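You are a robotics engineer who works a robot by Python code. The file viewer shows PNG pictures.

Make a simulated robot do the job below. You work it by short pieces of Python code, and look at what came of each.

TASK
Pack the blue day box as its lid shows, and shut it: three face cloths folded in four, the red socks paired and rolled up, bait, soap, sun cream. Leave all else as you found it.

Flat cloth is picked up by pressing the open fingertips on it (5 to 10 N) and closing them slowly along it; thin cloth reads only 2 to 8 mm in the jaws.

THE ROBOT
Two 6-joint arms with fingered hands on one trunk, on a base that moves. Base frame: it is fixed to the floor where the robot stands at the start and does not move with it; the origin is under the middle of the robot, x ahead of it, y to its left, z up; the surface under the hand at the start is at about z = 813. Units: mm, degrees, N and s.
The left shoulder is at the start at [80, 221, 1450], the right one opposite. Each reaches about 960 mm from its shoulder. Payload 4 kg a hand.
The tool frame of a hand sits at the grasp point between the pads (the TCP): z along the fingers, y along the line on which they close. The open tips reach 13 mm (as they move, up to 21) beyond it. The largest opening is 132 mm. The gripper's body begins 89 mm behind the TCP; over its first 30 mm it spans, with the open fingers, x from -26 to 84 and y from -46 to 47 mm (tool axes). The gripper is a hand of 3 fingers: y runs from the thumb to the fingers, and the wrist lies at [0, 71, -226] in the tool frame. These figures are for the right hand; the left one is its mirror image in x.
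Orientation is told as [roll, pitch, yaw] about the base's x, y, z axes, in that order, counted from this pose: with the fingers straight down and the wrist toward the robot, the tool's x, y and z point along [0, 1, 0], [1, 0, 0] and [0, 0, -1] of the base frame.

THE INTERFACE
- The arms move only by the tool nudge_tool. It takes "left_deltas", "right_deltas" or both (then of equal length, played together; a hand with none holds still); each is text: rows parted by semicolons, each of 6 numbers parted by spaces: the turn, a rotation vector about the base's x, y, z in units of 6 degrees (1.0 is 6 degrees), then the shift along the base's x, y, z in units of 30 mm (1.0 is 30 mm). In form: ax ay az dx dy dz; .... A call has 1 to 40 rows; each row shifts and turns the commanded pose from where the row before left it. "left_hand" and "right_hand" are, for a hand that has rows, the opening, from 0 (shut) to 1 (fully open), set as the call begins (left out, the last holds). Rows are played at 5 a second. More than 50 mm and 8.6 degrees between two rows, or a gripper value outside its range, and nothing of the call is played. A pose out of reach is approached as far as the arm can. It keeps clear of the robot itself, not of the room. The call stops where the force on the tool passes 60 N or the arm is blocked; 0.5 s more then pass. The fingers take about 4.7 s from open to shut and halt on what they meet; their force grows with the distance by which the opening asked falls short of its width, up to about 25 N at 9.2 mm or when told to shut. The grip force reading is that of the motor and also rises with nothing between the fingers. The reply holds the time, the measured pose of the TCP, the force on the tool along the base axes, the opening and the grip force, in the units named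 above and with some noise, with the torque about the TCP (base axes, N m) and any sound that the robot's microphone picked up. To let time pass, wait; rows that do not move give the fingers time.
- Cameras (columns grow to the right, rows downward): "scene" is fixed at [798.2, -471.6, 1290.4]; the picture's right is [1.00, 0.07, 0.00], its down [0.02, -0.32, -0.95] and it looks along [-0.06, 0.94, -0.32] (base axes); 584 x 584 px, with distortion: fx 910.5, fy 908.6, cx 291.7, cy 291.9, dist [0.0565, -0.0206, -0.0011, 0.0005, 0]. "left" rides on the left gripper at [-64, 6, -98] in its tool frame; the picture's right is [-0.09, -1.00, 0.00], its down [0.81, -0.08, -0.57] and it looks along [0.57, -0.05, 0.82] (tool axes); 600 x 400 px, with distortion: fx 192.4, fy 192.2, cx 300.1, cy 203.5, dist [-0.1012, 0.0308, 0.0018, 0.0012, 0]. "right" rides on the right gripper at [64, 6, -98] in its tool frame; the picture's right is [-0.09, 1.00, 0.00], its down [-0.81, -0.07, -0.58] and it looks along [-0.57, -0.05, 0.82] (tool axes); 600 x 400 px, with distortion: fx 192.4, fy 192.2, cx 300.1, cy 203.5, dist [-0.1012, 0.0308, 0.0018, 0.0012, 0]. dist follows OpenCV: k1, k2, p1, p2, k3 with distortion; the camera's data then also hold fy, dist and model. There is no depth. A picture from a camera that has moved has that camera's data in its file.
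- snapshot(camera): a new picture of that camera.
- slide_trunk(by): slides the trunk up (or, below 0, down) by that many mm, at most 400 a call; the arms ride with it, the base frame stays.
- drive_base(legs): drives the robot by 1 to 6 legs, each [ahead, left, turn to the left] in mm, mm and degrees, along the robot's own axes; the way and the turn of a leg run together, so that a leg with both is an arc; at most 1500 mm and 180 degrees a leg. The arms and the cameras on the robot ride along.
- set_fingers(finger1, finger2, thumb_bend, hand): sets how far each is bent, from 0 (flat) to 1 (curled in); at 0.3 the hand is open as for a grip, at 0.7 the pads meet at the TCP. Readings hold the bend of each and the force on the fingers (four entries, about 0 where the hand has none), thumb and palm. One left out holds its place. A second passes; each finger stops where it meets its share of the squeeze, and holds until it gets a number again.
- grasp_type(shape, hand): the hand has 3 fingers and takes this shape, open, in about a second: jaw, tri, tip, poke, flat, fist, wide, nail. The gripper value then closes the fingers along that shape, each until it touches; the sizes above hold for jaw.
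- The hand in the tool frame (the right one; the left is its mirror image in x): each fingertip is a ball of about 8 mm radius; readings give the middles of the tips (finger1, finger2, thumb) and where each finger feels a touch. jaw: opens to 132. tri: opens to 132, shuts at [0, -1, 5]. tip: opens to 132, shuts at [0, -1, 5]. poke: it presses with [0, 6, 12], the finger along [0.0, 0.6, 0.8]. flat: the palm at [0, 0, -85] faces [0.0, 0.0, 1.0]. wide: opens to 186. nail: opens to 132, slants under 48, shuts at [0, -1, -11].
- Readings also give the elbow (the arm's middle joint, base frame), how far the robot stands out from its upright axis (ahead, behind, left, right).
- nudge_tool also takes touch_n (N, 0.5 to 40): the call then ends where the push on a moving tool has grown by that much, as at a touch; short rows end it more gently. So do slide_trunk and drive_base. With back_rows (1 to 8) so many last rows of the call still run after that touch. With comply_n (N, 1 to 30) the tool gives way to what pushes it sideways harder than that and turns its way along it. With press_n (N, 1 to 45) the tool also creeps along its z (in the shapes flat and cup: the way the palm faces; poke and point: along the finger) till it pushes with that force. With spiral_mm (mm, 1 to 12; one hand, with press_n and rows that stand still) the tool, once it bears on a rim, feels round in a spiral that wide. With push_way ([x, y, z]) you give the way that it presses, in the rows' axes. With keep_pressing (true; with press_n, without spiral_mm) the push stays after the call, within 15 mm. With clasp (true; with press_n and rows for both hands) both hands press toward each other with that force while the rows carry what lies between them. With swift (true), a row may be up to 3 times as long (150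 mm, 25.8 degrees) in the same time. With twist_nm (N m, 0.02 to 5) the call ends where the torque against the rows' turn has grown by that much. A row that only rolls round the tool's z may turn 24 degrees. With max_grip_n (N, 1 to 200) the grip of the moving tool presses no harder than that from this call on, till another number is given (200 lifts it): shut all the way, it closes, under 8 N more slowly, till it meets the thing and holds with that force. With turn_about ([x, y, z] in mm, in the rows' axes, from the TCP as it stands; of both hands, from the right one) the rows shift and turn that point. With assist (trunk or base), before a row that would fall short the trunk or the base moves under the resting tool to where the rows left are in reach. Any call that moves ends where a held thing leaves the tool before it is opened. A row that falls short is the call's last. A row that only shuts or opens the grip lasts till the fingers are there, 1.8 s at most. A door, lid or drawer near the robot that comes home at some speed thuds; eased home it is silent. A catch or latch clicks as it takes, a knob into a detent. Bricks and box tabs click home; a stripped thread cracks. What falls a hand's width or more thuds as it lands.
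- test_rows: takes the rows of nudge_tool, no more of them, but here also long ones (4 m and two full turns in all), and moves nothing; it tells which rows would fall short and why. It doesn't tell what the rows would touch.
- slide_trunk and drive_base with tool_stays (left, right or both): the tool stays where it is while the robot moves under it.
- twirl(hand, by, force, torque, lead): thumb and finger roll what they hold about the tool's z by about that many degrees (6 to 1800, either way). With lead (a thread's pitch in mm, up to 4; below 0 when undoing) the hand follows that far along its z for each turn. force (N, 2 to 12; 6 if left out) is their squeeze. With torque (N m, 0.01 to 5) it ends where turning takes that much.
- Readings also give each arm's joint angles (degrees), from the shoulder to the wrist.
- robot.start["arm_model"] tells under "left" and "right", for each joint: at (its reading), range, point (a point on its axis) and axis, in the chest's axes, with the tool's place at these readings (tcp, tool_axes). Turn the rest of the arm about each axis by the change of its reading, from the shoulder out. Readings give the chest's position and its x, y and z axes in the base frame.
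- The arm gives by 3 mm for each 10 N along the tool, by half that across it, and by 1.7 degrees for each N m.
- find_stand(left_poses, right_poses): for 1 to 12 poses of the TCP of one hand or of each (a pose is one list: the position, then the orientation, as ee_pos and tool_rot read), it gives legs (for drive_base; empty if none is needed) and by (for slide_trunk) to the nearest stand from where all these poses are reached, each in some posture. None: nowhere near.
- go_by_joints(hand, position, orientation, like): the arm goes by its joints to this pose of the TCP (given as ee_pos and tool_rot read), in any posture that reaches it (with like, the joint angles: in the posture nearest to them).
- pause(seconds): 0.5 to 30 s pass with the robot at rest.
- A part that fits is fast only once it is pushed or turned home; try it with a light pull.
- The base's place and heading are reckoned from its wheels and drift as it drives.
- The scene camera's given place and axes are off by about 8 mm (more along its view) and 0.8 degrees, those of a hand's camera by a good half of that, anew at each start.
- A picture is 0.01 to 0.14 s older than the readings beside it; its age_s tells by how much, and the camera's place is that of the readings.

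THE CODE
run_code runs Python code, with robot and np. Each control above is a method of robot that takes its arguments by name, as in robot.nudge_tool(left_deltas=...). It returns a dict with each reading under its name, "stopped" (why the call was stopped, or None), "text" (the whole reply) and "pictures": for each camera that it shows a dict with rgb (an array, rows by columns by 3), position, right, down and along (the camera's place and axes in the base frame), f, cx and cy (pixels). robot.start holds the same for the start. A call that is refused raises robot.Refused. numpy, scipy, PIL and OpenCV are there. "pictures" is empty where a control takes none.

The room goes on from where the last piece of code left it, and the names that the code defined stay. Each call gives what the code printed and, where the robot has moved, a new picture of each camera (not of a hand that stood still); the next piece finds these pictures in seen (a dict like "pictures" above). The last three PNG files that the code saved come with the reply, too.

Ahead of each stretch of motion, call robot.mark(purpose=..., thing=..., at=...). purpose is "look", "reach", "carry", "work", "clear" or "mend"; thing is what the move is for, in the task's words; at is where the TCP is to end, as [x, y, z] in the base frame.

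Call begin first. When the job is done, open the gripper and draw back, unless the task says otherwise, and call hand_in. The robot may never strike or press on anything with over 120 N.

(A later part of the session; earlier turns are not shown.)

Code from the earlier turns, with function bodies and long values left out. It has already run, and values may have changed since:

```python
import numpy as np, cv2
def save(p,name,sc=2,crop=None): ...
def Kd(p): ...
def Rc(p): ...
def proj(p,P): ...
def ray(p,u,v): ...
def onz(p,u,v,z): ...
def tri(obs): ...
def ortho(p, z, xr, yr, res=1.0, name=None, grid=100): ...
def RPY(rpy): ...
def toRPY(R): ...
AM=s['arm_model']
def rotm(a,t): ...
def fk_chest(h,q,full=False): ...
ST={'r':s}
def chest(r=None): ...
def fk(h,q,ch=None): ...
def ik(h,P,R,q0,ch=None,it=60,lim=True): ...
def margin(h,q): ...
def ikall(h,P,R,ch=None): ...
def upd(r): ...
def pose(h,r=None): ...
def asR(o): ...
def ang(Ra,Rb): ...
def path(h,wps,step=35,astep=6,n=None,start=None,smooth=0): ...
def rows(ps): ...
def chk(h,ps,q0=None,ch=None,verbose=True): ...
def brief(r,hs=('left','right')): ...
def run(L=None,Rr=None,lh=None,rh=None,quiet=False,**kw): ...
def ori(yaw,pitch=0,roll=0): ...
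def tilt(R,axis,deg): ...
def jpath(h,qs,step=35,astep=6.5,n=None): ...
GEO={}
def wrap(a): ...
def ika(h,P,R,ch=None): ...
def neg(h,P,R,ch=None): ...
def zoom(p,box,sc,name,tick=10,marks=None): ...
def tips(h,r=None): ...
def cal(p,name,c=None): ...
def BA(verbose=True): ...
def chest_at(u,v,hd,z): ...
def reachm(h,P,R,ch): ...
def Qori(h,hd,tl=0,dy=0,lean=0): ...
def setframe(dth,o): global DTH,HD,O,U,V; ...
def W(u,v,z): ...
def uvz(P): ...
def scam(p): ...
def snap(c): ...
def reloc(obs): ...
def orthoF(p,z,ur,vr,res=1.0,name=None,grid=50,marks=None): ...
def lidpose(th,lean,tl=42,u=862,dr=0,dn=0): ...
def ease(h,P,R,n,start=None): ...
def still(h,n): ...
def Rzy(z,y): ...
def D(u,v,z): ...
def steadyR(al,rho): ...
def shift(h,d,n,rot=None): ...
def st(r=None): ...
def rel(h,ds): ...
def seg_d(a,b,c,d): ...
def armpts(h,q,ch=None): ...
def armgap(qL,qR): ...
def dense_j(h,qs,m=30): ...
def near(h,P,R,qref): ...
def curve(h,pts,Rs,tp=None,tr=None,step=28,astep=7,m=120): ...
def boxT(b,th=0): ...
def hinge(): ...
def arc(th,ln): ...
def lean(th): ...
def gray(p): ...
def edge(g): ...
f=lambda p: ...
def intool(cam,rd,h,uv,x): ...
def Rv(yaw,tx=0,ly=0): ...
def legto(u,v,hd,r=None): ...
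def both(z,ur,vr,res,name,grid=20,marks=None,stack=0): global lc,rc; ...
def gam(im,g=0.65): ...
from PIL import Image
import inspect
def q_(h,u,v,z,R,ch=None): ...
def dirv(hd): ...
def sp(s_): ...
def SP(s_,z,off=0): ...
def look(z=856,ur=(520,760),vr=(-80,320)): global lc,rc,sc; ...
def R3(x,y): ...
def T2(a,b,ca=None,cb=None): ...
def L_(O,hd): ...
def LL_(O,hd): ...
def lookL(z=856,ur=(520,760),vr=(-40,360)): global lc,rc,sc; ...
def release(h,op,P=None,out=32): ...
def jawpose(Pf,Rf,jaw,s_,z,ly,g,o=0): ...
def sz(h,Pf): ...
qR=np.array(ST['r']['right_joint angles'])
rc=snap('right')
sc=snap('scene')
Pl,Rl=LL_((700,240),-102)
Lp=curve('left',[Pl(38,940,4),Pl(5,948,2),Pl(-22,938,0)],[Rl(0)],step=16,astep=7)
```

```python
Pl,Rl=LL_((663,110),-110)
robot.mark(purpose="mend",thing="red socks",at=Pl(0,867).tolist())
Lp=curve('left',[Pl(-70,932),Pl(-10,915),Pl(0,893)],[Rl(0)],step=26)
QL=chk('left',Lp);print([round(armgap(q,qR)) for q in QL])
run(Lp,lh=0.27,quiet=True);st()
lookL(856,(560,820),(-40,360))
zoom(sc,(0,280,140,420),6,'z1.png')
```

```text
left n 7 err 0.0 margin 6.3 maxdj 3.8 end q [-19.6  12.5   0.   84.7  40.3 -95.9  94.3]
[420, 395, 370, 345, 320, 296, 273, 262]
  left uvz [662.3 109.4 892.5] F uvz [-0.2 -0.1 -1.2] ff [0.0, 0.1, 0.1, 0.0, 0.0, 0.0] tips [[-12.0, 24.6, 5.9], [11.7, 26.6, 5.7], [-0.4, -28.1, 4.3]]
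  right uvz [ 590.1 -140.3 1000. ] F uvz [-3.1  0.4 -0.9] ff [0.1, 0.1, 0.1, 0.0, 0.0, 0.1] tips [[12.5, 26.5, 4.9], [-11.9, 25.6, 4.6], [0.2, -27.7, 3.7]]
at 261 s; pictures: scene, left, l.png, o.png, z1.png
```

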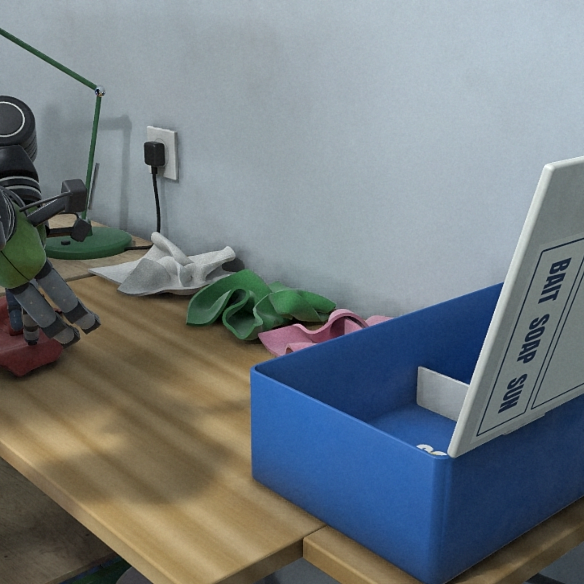

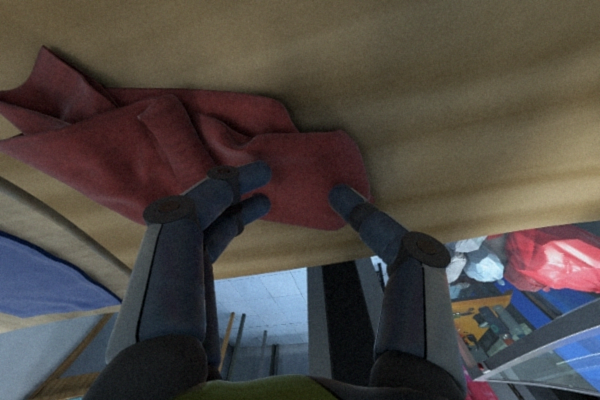

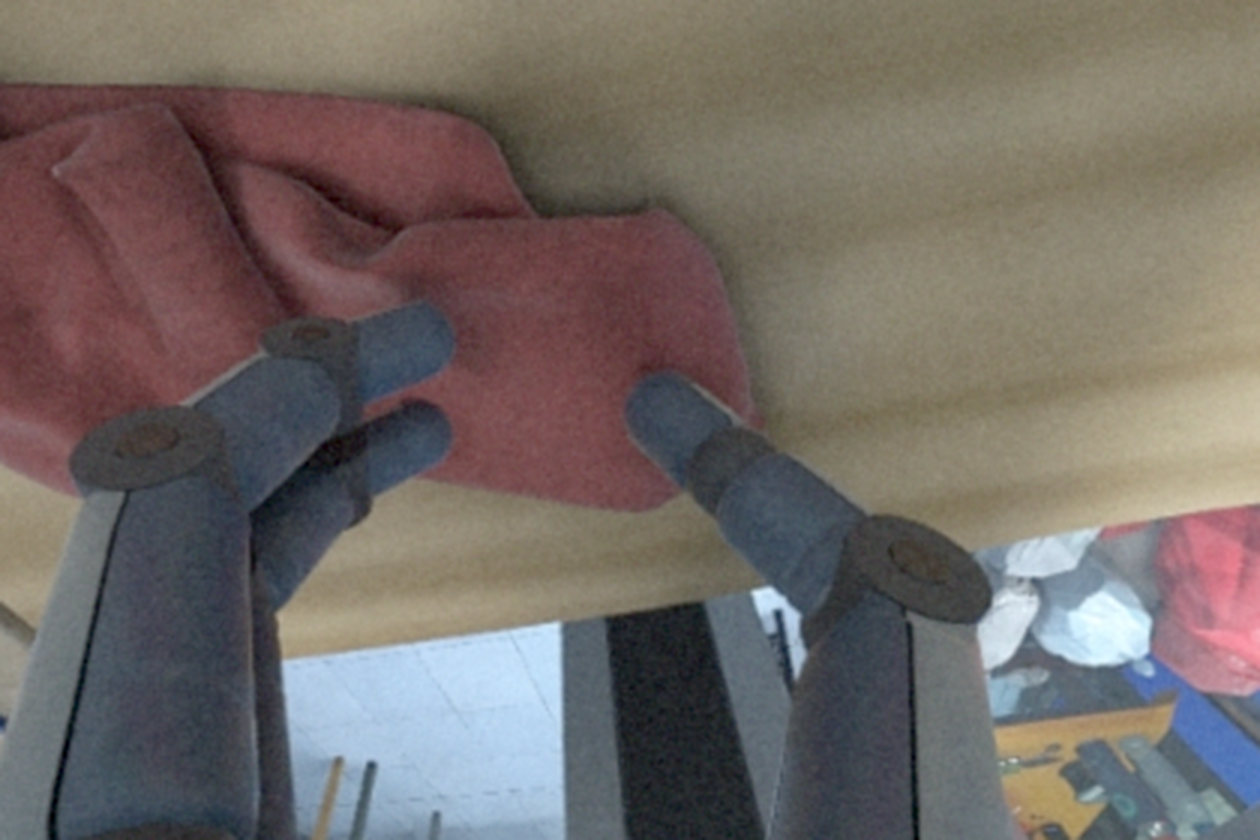

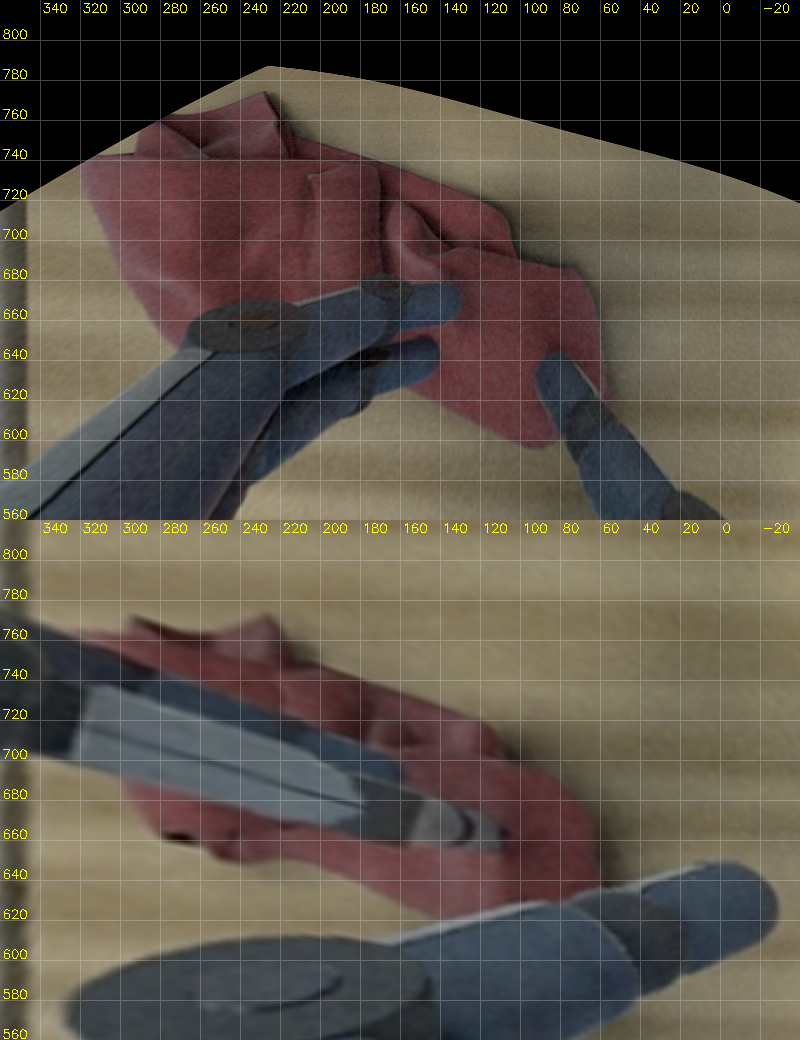

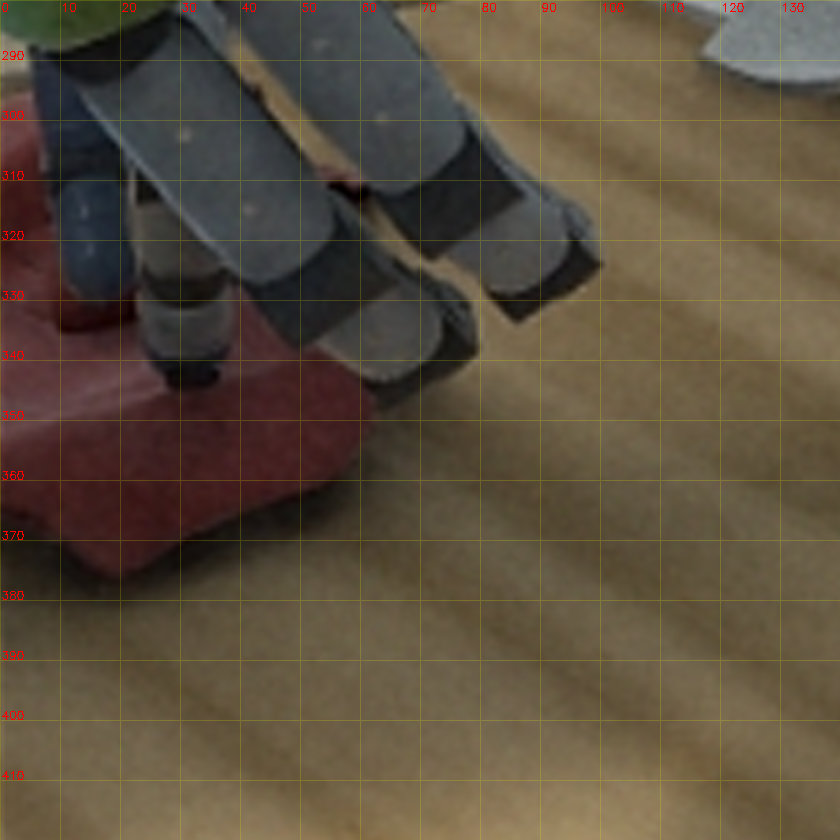

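```python
run(path('left',[(Pl(-2,868,2),Rl(0))],n=3),quiet=True)
run(still('left',4),press_n=8,quiet=True);st()
run(still('left',7),lh=0,press_n=8);st()
lc=snap('left');Image.fromarray(gam(lc['rgb'][60:340,120:540])).resize((1260,840),Image.LANCZOS).save('l0.png')
Lp=curve('left',[W(672,130,930),W(695,150,1040),W(705,110,1150),W(705,60,1200)],[Rv(78,-12),Rv(90,-25)],tr=[0,0.35,1],step=30)
QL=chk('left',Lp)
print([round(margin('left',q)) for q in QL],[round(armgap(q,qR)) for q in QL])
```

```text
left uvz [665.5 111.6 867.7] F uvz [-1.7  1.1  4.7] ff [0.1, 0.0, 0.0, 0.1, 0.0, 0.0] tips [[-11.9, 25.9, 5.2], [12.5, 26.3, 4.7], [-0.4, -28.1, 4.3]]
  right uvz [ 589.7 -140.1 1000.1] F uvz [-3.1  1.  -1.1] ff [0.0, 0.1, 0.0, 0.1, 0.1, 0.0] tips [[12.5, 26.5, 4.9], [-11.9, 25.6, 4.6], [0.2, -27.7, 3.7]]
t 266.6 stopped: None
left pos [372.1, 560.1, 867.6] rot [-0.2, 0.3, 117.3] F [-2.0, 1.4, 7.6] gap 6.0 grip 25.4 q [-19.3, 12.4, 0.0, 80.7, 40.3, -92.7, 91.3]
  left uvz [666.6 111.4 867.6] F uvz [-1.6  2.   5.6] ff [0.0, 0.0, 0.1, 0.1, 0.0, 0.0] tips [[-12.1, 13.6, 5.9], [11.4, 10.6, 4.8], [-0.2, -9.7, 3.6]]
  right uvz [ 589.9 -140.1 1000.2] F uvz [-2.8  1.1 -1.1] ff [0.0, 0.0, 0.1, 0.1, 0.1, 0.1] tips [[12.5, 26.5, 4.9], [-11.9, 25.6, 4.6], [0.2, -27.7, 3.7]]
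left n 13 err 0.0 margin 10.7 maxdj 7.6 end q [ -29.1   23.9    0.   121.6   24.8 -103.7  125. ]
[22, 21, 20, 19, 18, 17, 15, 13, 12, 12, 11, 11, 11, 11] [267, 275, 282, 289, 298, 306, 312, 315, 315, 315, 315, 315, 311, 305]
at 267 s; pictures: scene, left, l0.png
```

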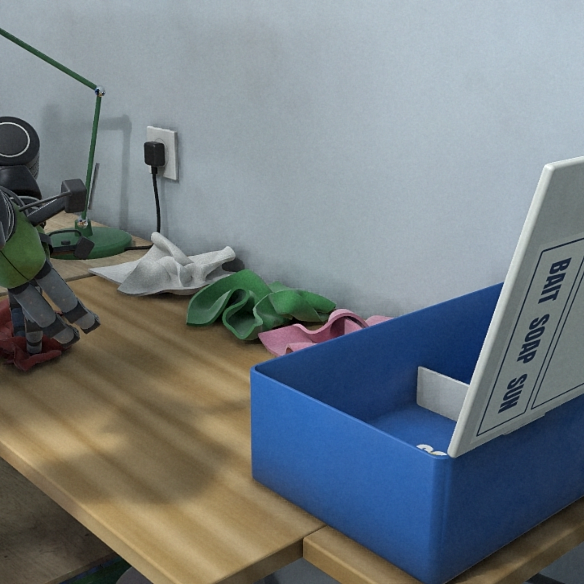

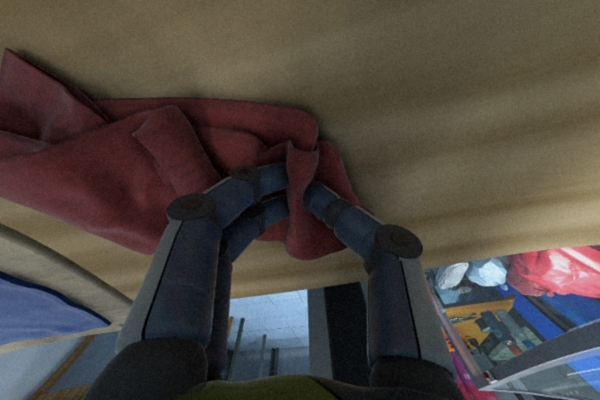

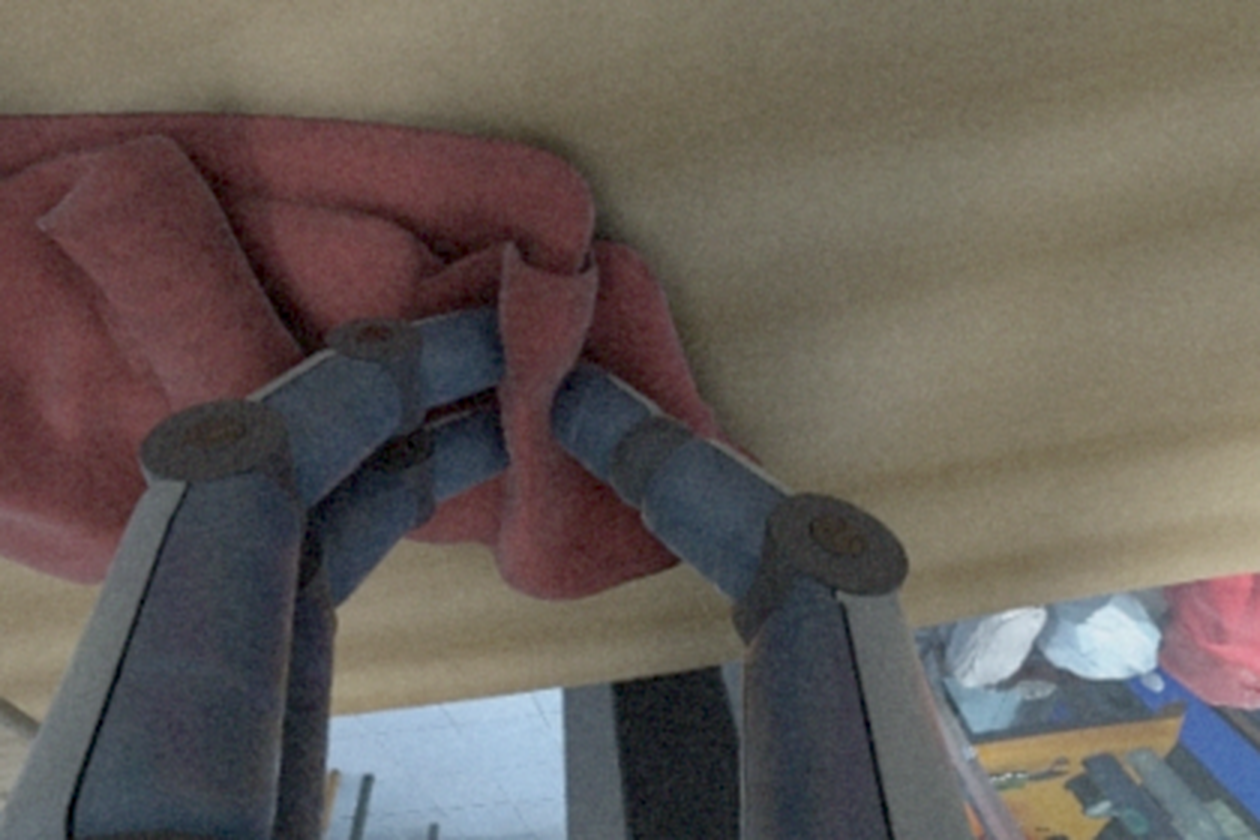

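```python
robot.mark(purpose="mend",thing="red socks",at=W(705,60,1200).tolist())
run(Lp);st()
sc=snap('scene');zoom(sc,(0,20,240,420),3,'z1.png',tick=20)
rc=snap('right');zoom(rc,(0,0,300,260),4,'z2.png')
```

```text
t 269.8 stopped: None
left pos [436.0, 552.3, 1196.3] rot [-25.0, -0.1, 136.8] F [-0.5, 1.0, 2.2] gap 5.5 grip 25.3 q [-29.5, 23.1, 0.0, 122.6, 24.6, -103.8, 124.9]
  left uvz [ 704.3   59.2 1196.3] F uvz [-0.8  0.6  0.2] ff [0.0, 0.1, 0.1, 0.0, 0.1, 0.0] tips [[-12.1, 13.6, 5.9], [12.3, 11.1, 6.4], [-0.4, -8.5, 2.3]]
  right uvz [ 589.9 -140.7 1000. ] F uvz [-2.4 -0.4 -1.8] ff [0.0, 0.0, 0.0, 0.1, 0.0, 0.1] tips [[12.5, 26.5, 4.9], [-11.9, 25.6, 4.6], [0.2, -27.7, 3.7]]
at 272 s; pictures: scene, left, z1.png, z2.png
```

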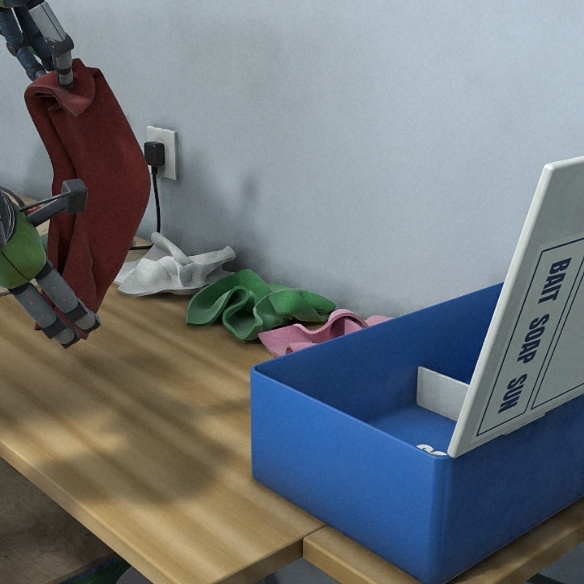

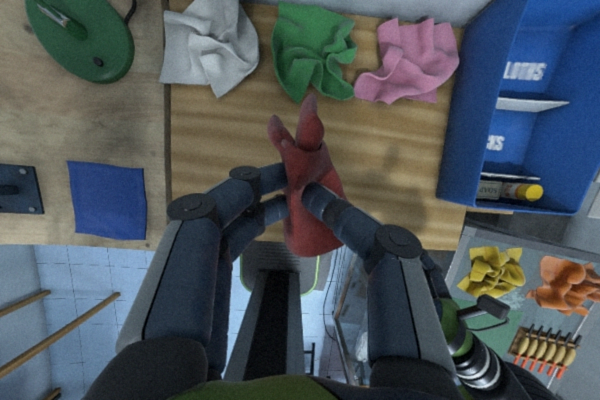

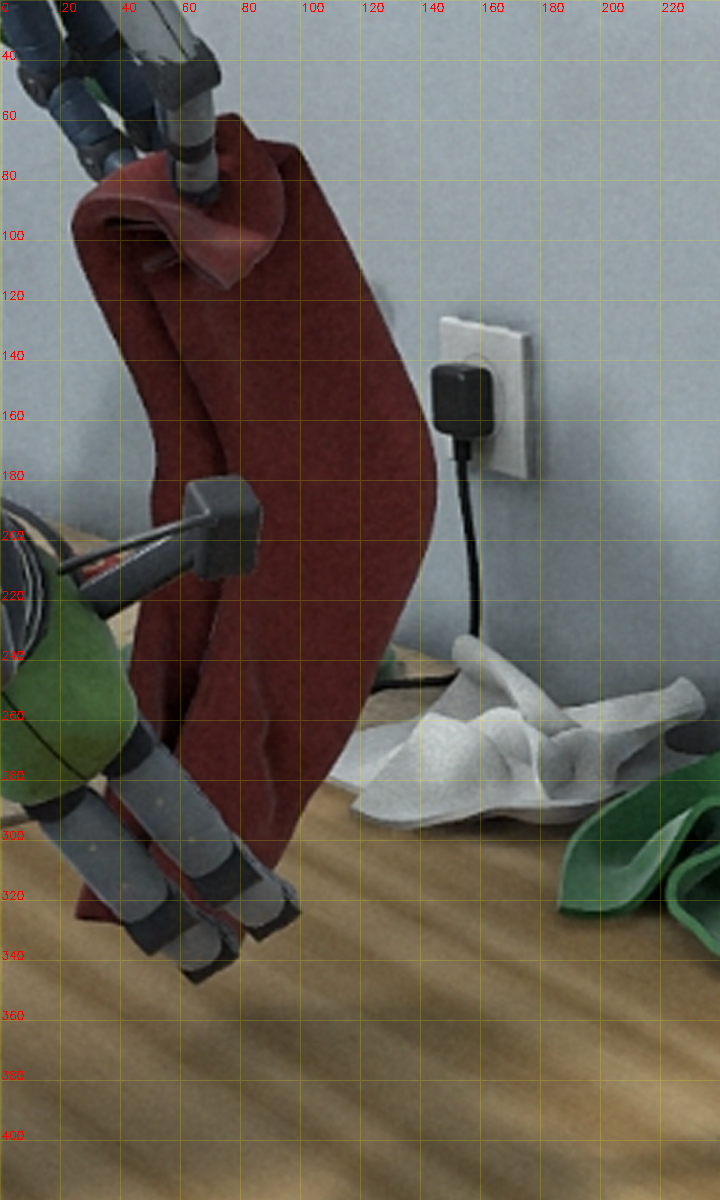

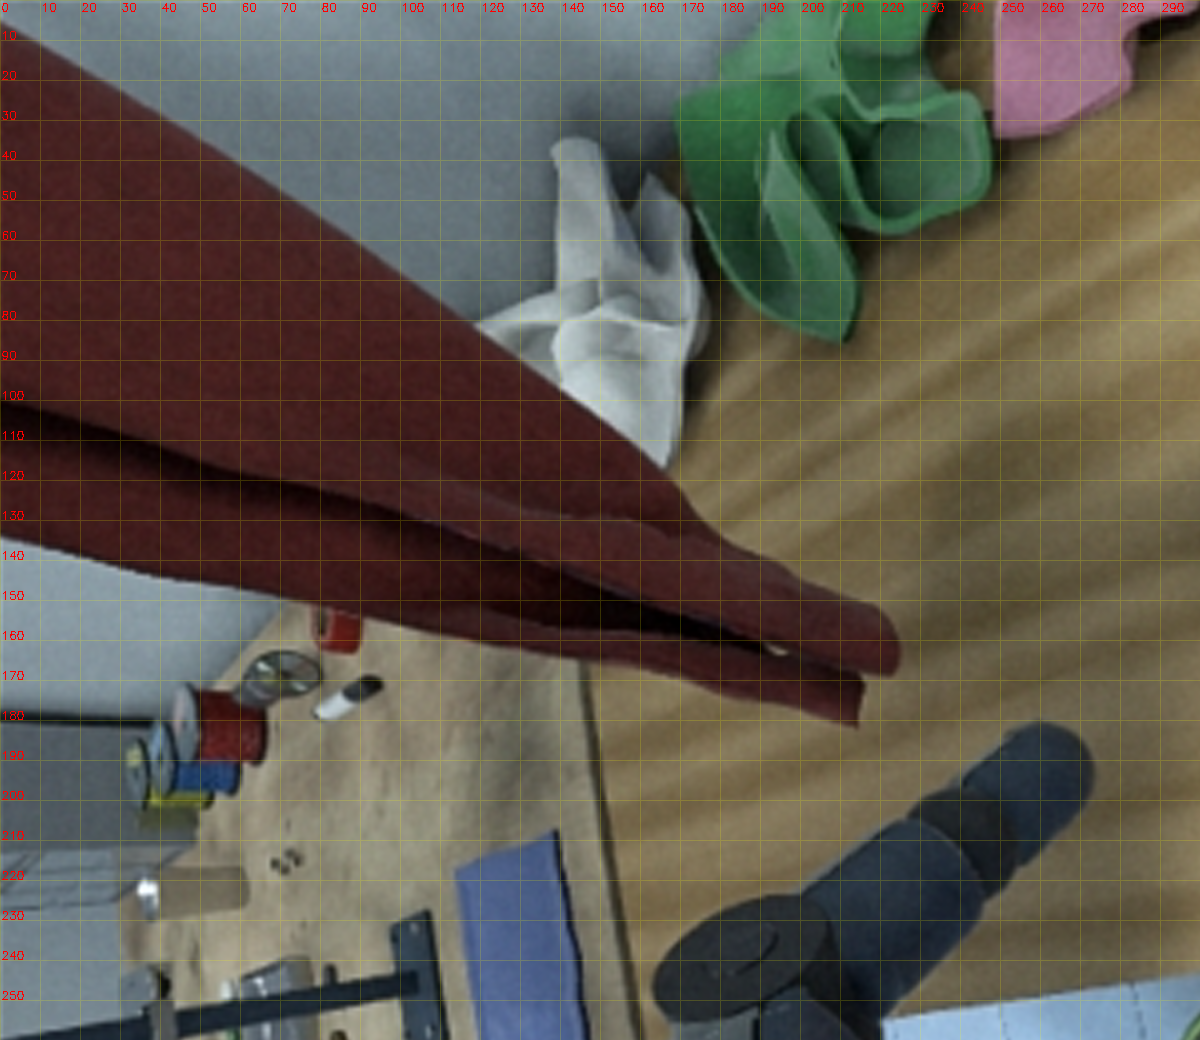

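```python
robot.mark(purpose="work",thing="red socks",at=W(700,285,922).tolist())
Lp=curve('left',[W(705,20,1190),W(705,5,1170),W(705,30,1148),W(706,78,1120),W(708,160,1048),W(706,232,978),W(700,285,924)],[Rv(90,-25),Rv(95,-22),Rv(114,-4)],tr=[0,0.3,0.65,1],step=20)
QL=chk('left',Lp);print([round(armgap(q,qR)) for q in QL])
run(Lp);st()
lookL(855,(560,840),(-60,360))
zoom(rc,(80,80,300,240),5,'z1.png')
```

```text
left n 23 err 0.0 margin 11.6 maxdj 2.8 end q [  1.8   4.2   0.  100.2  35.4 -84.8 113.7]
[302, 289, 275, 258, 250, 254, 259, 267, 276, 284, 292, 301, 310, 320, 330, 341, 352, 364, 375, 387, 398, 400, 403, 406]
t 277.4 stopped: None
left pos [266.3, 703.5, 924.2] rot [-4.0, 0.0, 161.4] F [0.3, 0.6, 2.0] gap 5.0 grip 24.5 q [1.8, 3.5, 0.0, 101.4, 35.2, -84.9, 114.0]
  left uvz [700.  286.4 924.2] F uvz [-0.6 -0.3  0. ] ff [0.1, 0.0, 0.0, 0.1, 0.0, 0.0] tips [[-12.1, 13.6, 5.9], [11.3, 12.2, 6.1], [0.4, -7.7, 3.4]]
  right uvz [ 590.  -139.8 1000.1] F uvz [-2.   0.2 -1.5] ff [0.1, 0.1, 0.0, 0.0, 0.1, 0.1] tips [[12.5, 26.5, 4.9], [-11.9, 25.6, 4.6], [0.2, -27.7, 3.7]]
at 277 s; pictures: scene, left, l.png, o.png, z1.png
```

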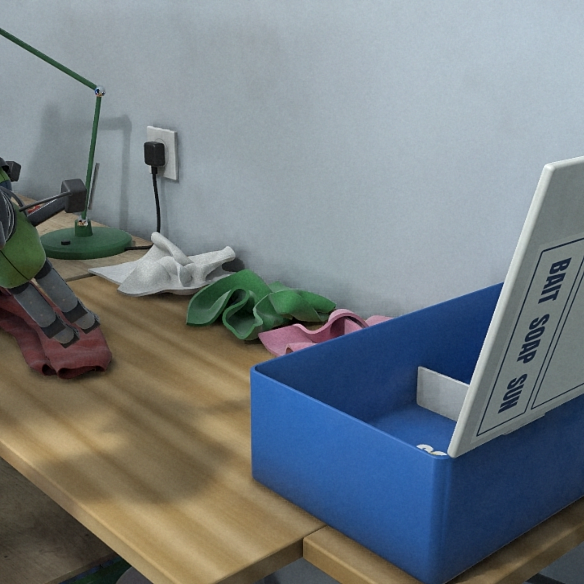

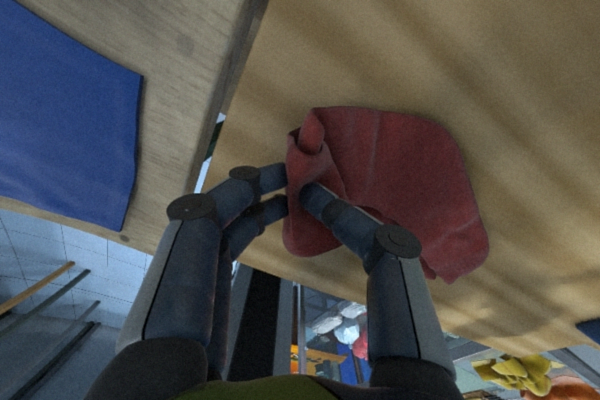

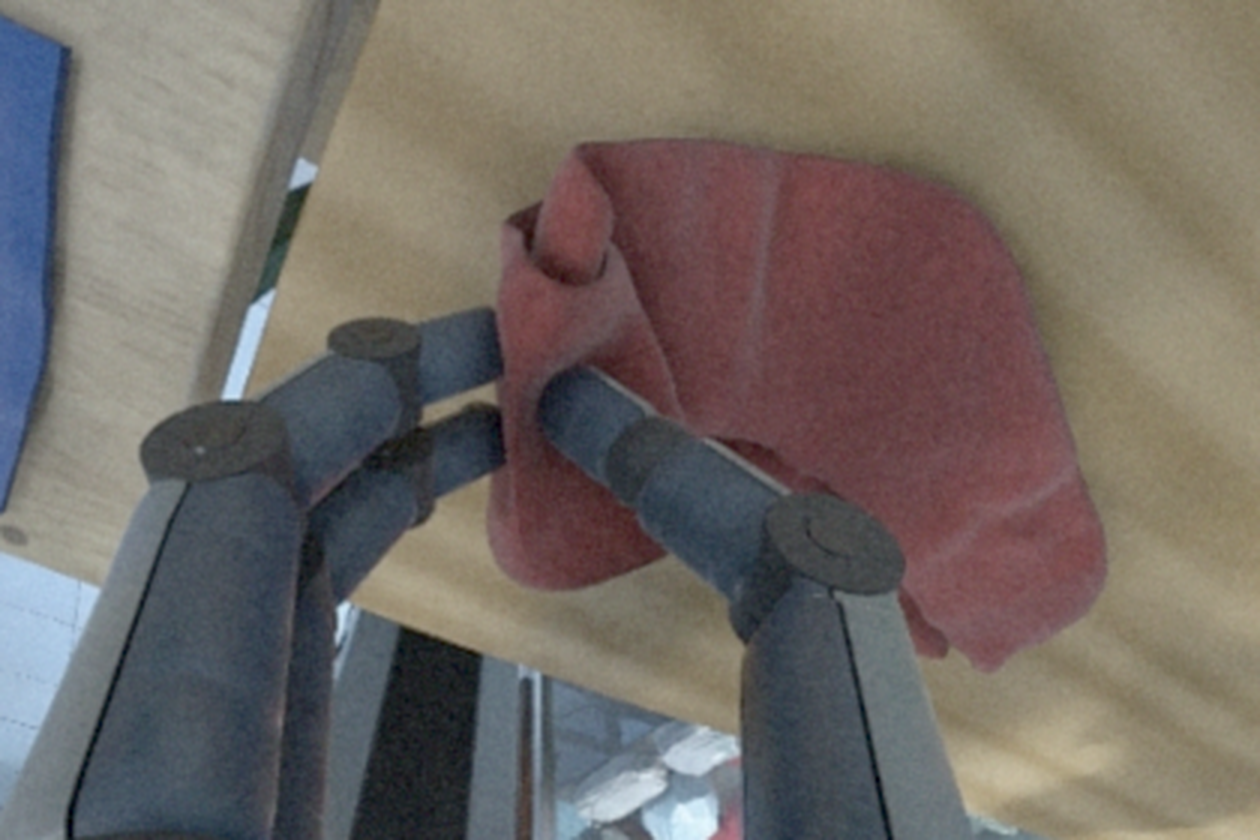

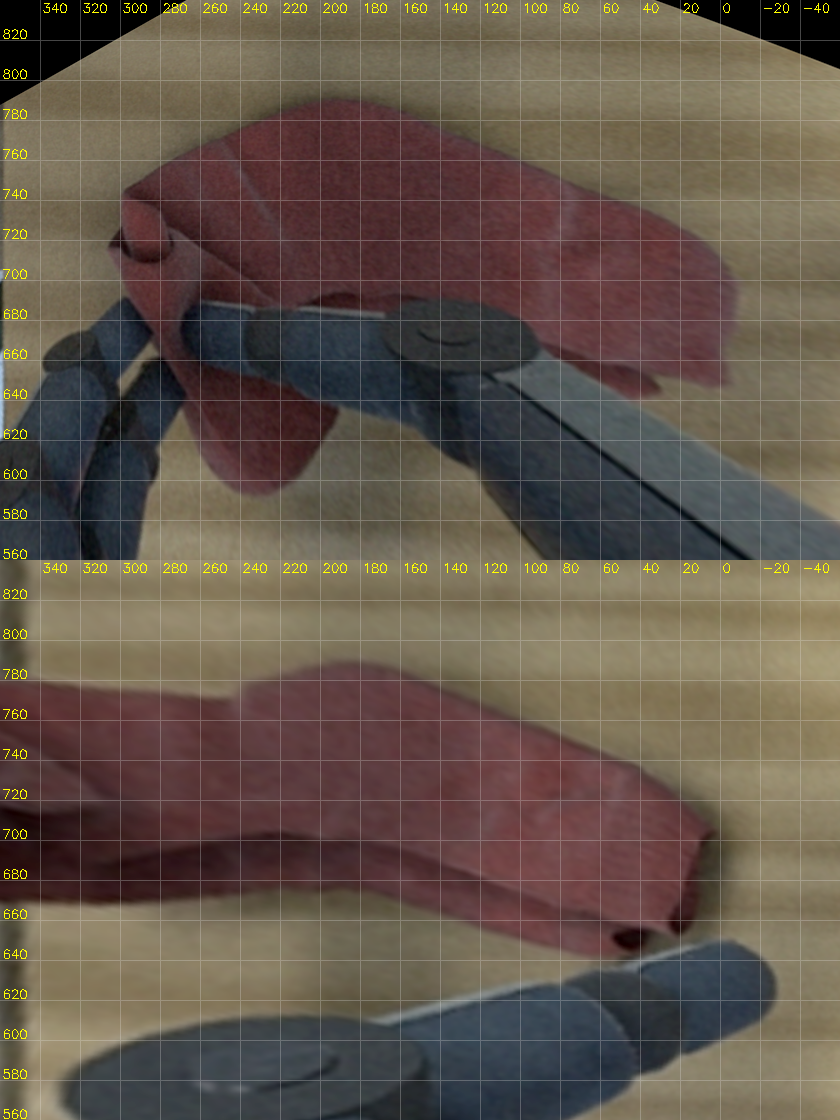

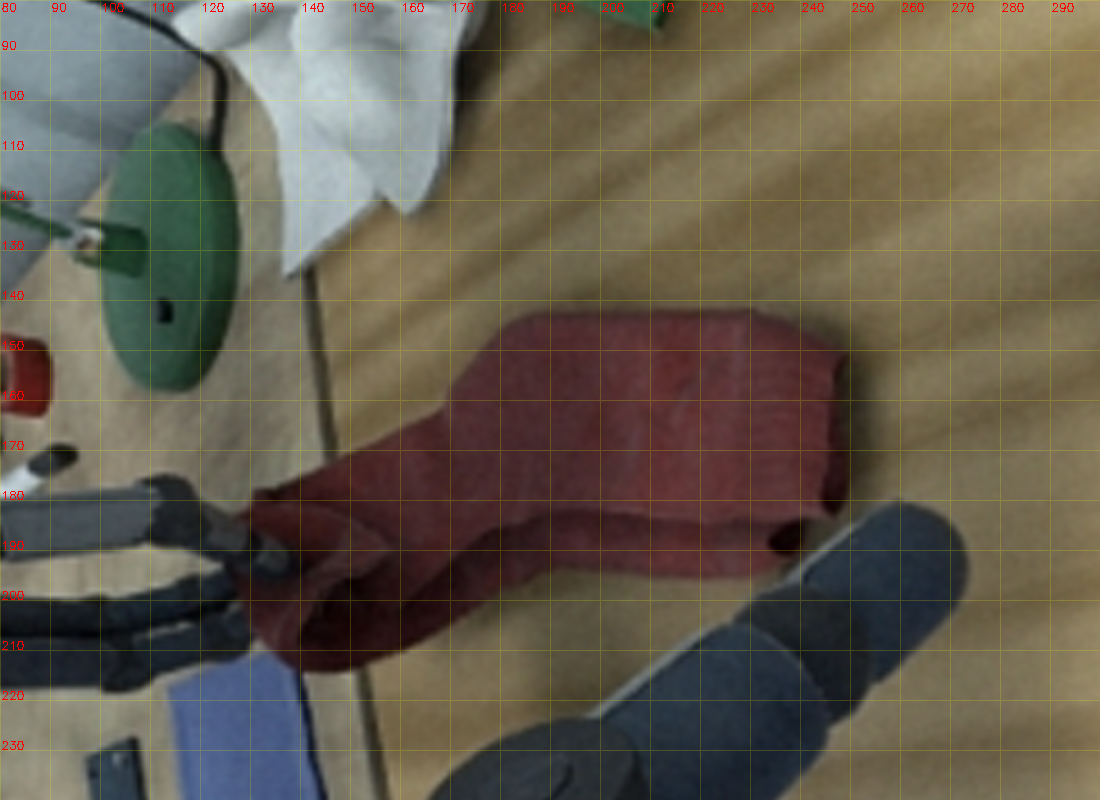

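```python
st()
Pl,Rl=LL_((723,198),-70)
robot.mark(purpose="work",thing="red socks",at=Pl(0,884).tolist())
Lp=curve('left',[Pl(-70,908,5),Pl(-45,896,2),Pl(-18,891),Pl(0,884)],[Rl(22),Rl(38)],tr=[0,0.45,1],step=12,astep=6)
QL=chk('left',Lp);print([round(armgap(q,qR)) for q in QL])
run(Lp);st()
lookL(858,(560,840),(-60,360))
zoom(rc,(80,100,300,240),5,'z1.png')
```

```text
left uvz [700.  286.4 924.2] F uvz [-0.6 -0.3  0. ] ff [0.1, 0.0, 0.0, 0.1, 0.0, 0.0] tips [[-12.1, 13.6, 5.9], [11.3, 12.2, 6.1], [0.4, -7.7, 3.4]]
  right uvz [ 590.  -139.8 1000.1] F uvz [-2.   0.2 -1.5] ff [0.1, 0.1, 0.0, 0.0, 0.1, 0.1] tips [[12.5, 26.5, 4.9], [-11.9, 25.6, 4.6], [0.2, -27.7, 3.7]]
left n 9 err 0.0 margin 25.6 maxdj 6.4 end q [-22.9  26.6   0.   61.6   1.5 -87.  132.8]
[406, 406, 407, 392, 377, 364, 352, 339, 327, 315]
t 279.8 stopped: None
left pos [347.1, 659.6, 883.9] rot [-0.1, -38.0, 157.3] F [-0.4, 0.1, -0.1] gap 5.5 grip 24.8 q [-23.2, 25.7, 0.0, 63.5, 1.4, -87.7, 133.1]
  left uvz [722.7 197.3 883.9] F uvz [-1.4 -0.1 -2.1] ff [0.0, 0.0, 0.0, 0.1, 0.1, 0.1] tips [[-11.5, 14.0, 6.4], [11.9, 12.8, 7.0], [-0.5, -7.4, 1.7]]
  right uvz [ 590.  -140.4 1000. ] F uvz [-2.2 -0.4 -1.4] ff [0.0, 0.0, 0.1, 0.0, 0.0, 0.0] tips [[12.5, 26.5, 4.9], [-11.9, 25.6, 4.6], [0.2, -27.7, 3.7]]
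at 280 s; pictures: scene, left, l.png, o.png, z1.png
```

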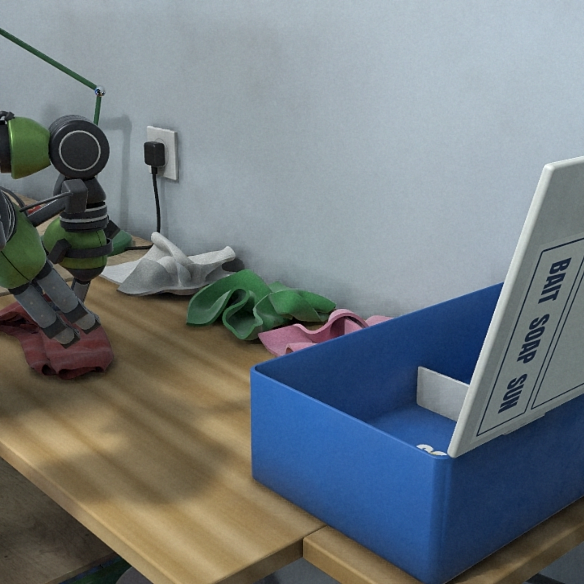

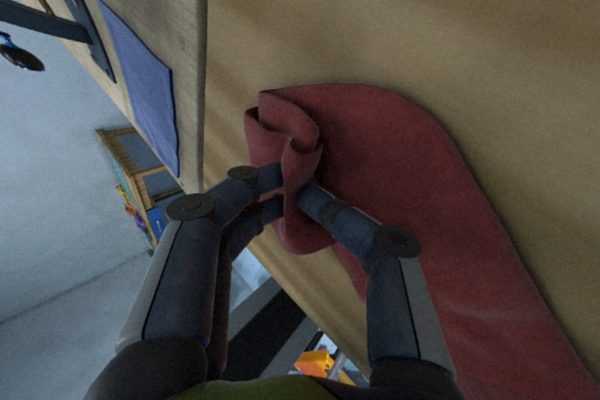

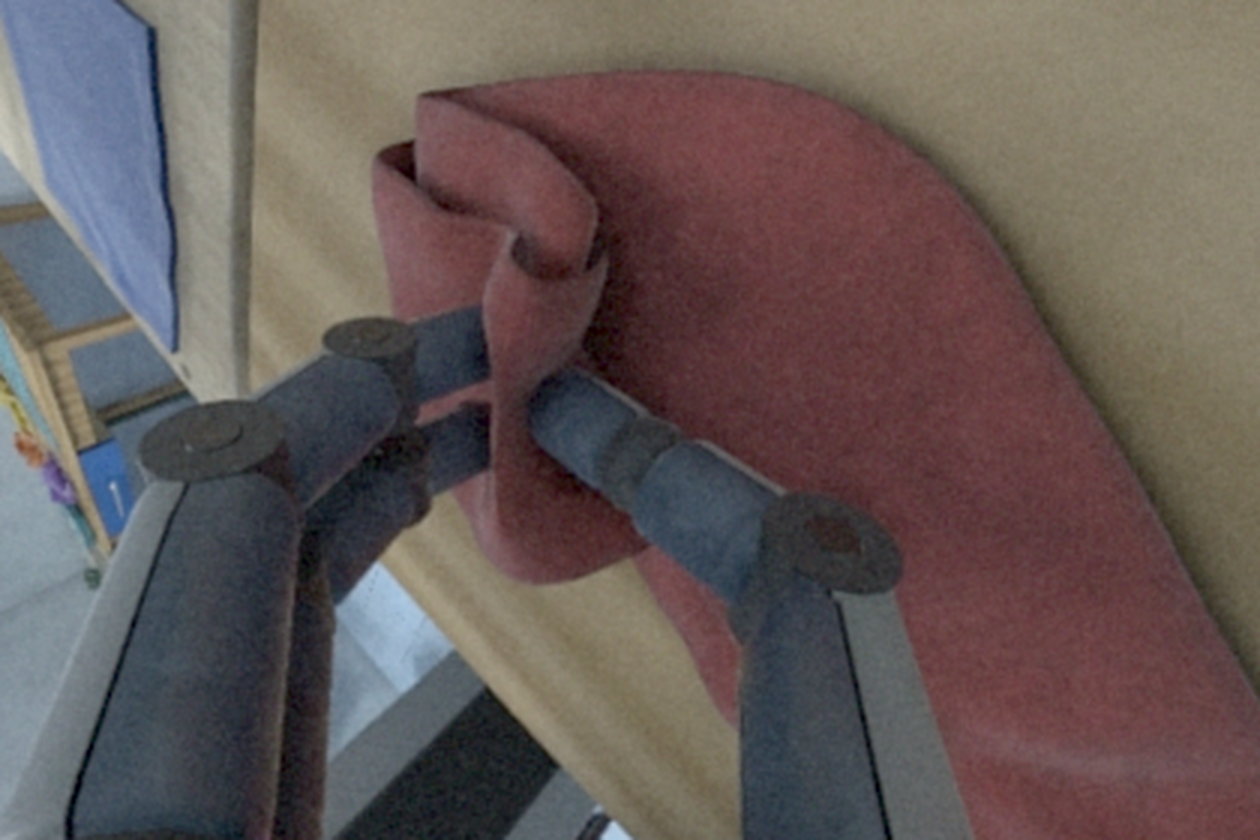

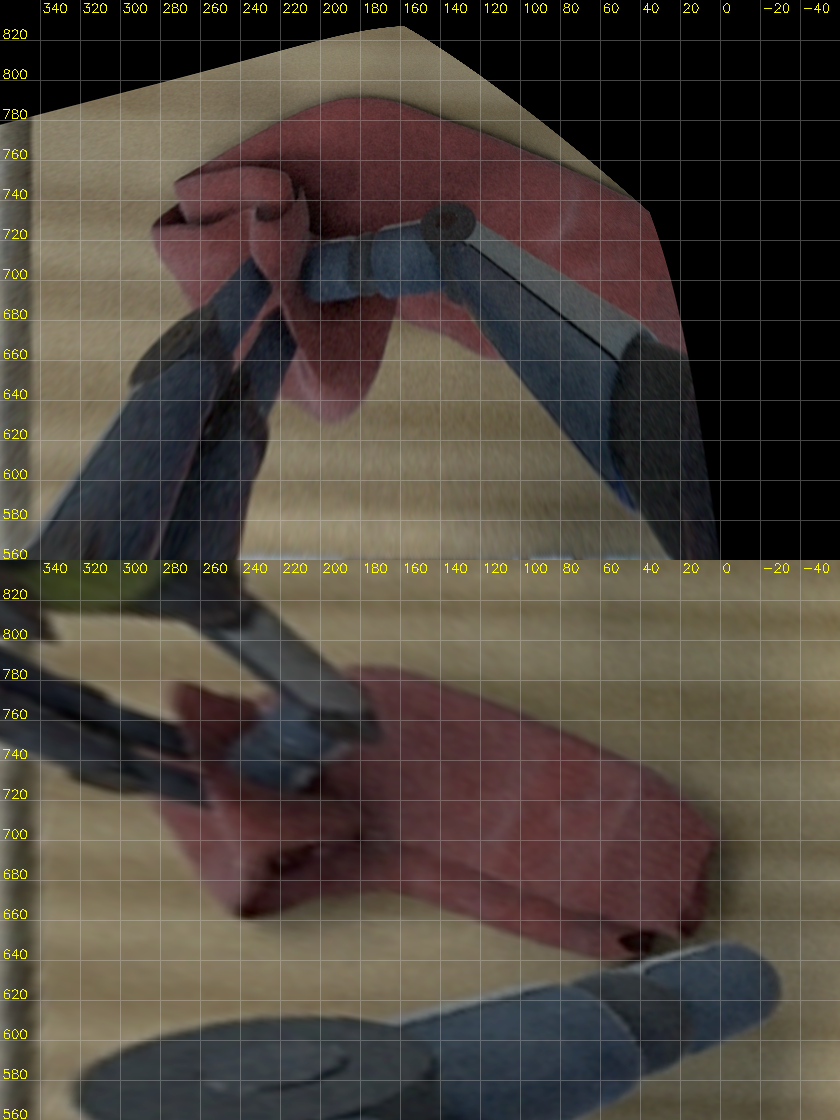

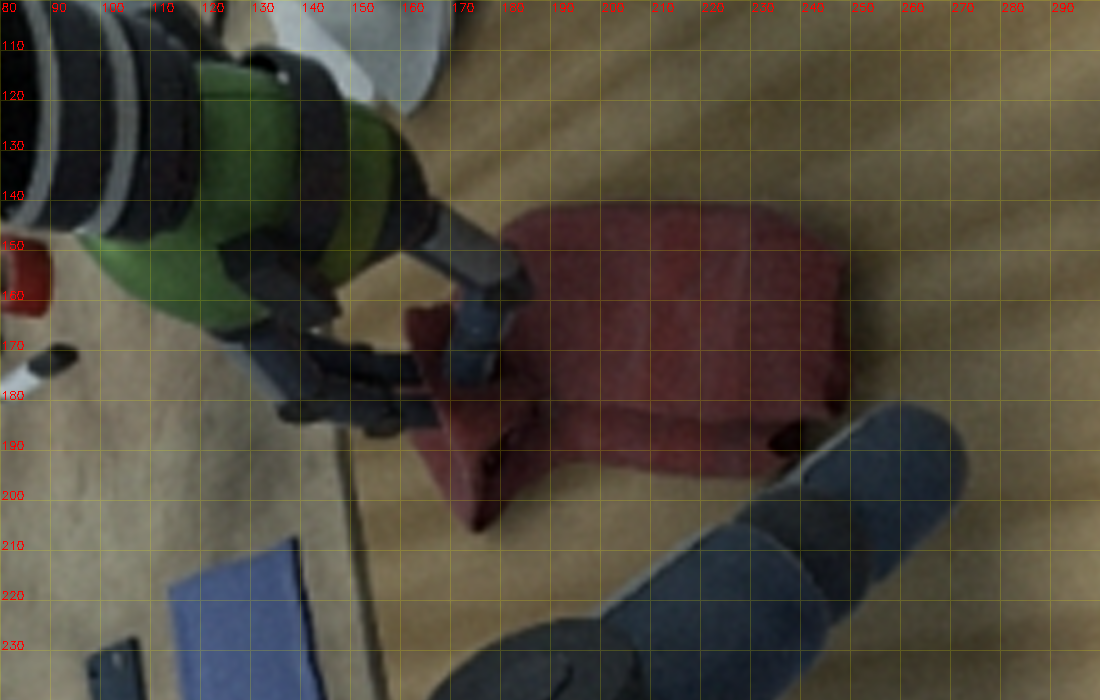

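```python
run(path('left',[(Pl(13,881,1),Rl(48))],n=3),quiet=True)
release('left',0.2,out=36)
Lp=curve('left',[Pl(30,936,2),Pl(-5,944,2),Pl(-36,932,2)],[Rl(0)],step=16,astep=7)
run(Lp,lh=0.3);st()
lookL(862,(560,840),(-60,360))
zoom(rc,(80,100,300,240),5,'z1.png')
```

```text
t 284.7 stopped: None
left pos [314.0, 676.4, 932.7] rot [0.0, 0.0, 157.2] F [0.8, 0.8, 2.2] gap 39.0 grip 0.1 q [-4.3, 8.7, 0.0, 96.6, 36.0, -87.0, 118.2]
  left uvz [712.5 233.  932.7] F uvz [-0.1 -0.5  0.2] ff [0.0, 0.1, 0.0, 0.0, 0.1, 0.0] tips [[-11.9, 27.5, 4.1], [12.2, 28.2, 4.8], [-0.2, -28.3, 3.5]]
  right uvz [ 590.  -139.6 1000.2] F uvz [-2.2  0.7 -1.3] ff [0.1, 0.0, 0.0, 0.0, 0.0, 0.1] tips [[12.5, 26.5, 4.9], [-11.9, 25.6, 4.6], [0.2, -27.7, 3.7]]
at 285 s; pictures: scene, left, l.png, o.png, z1.png
```

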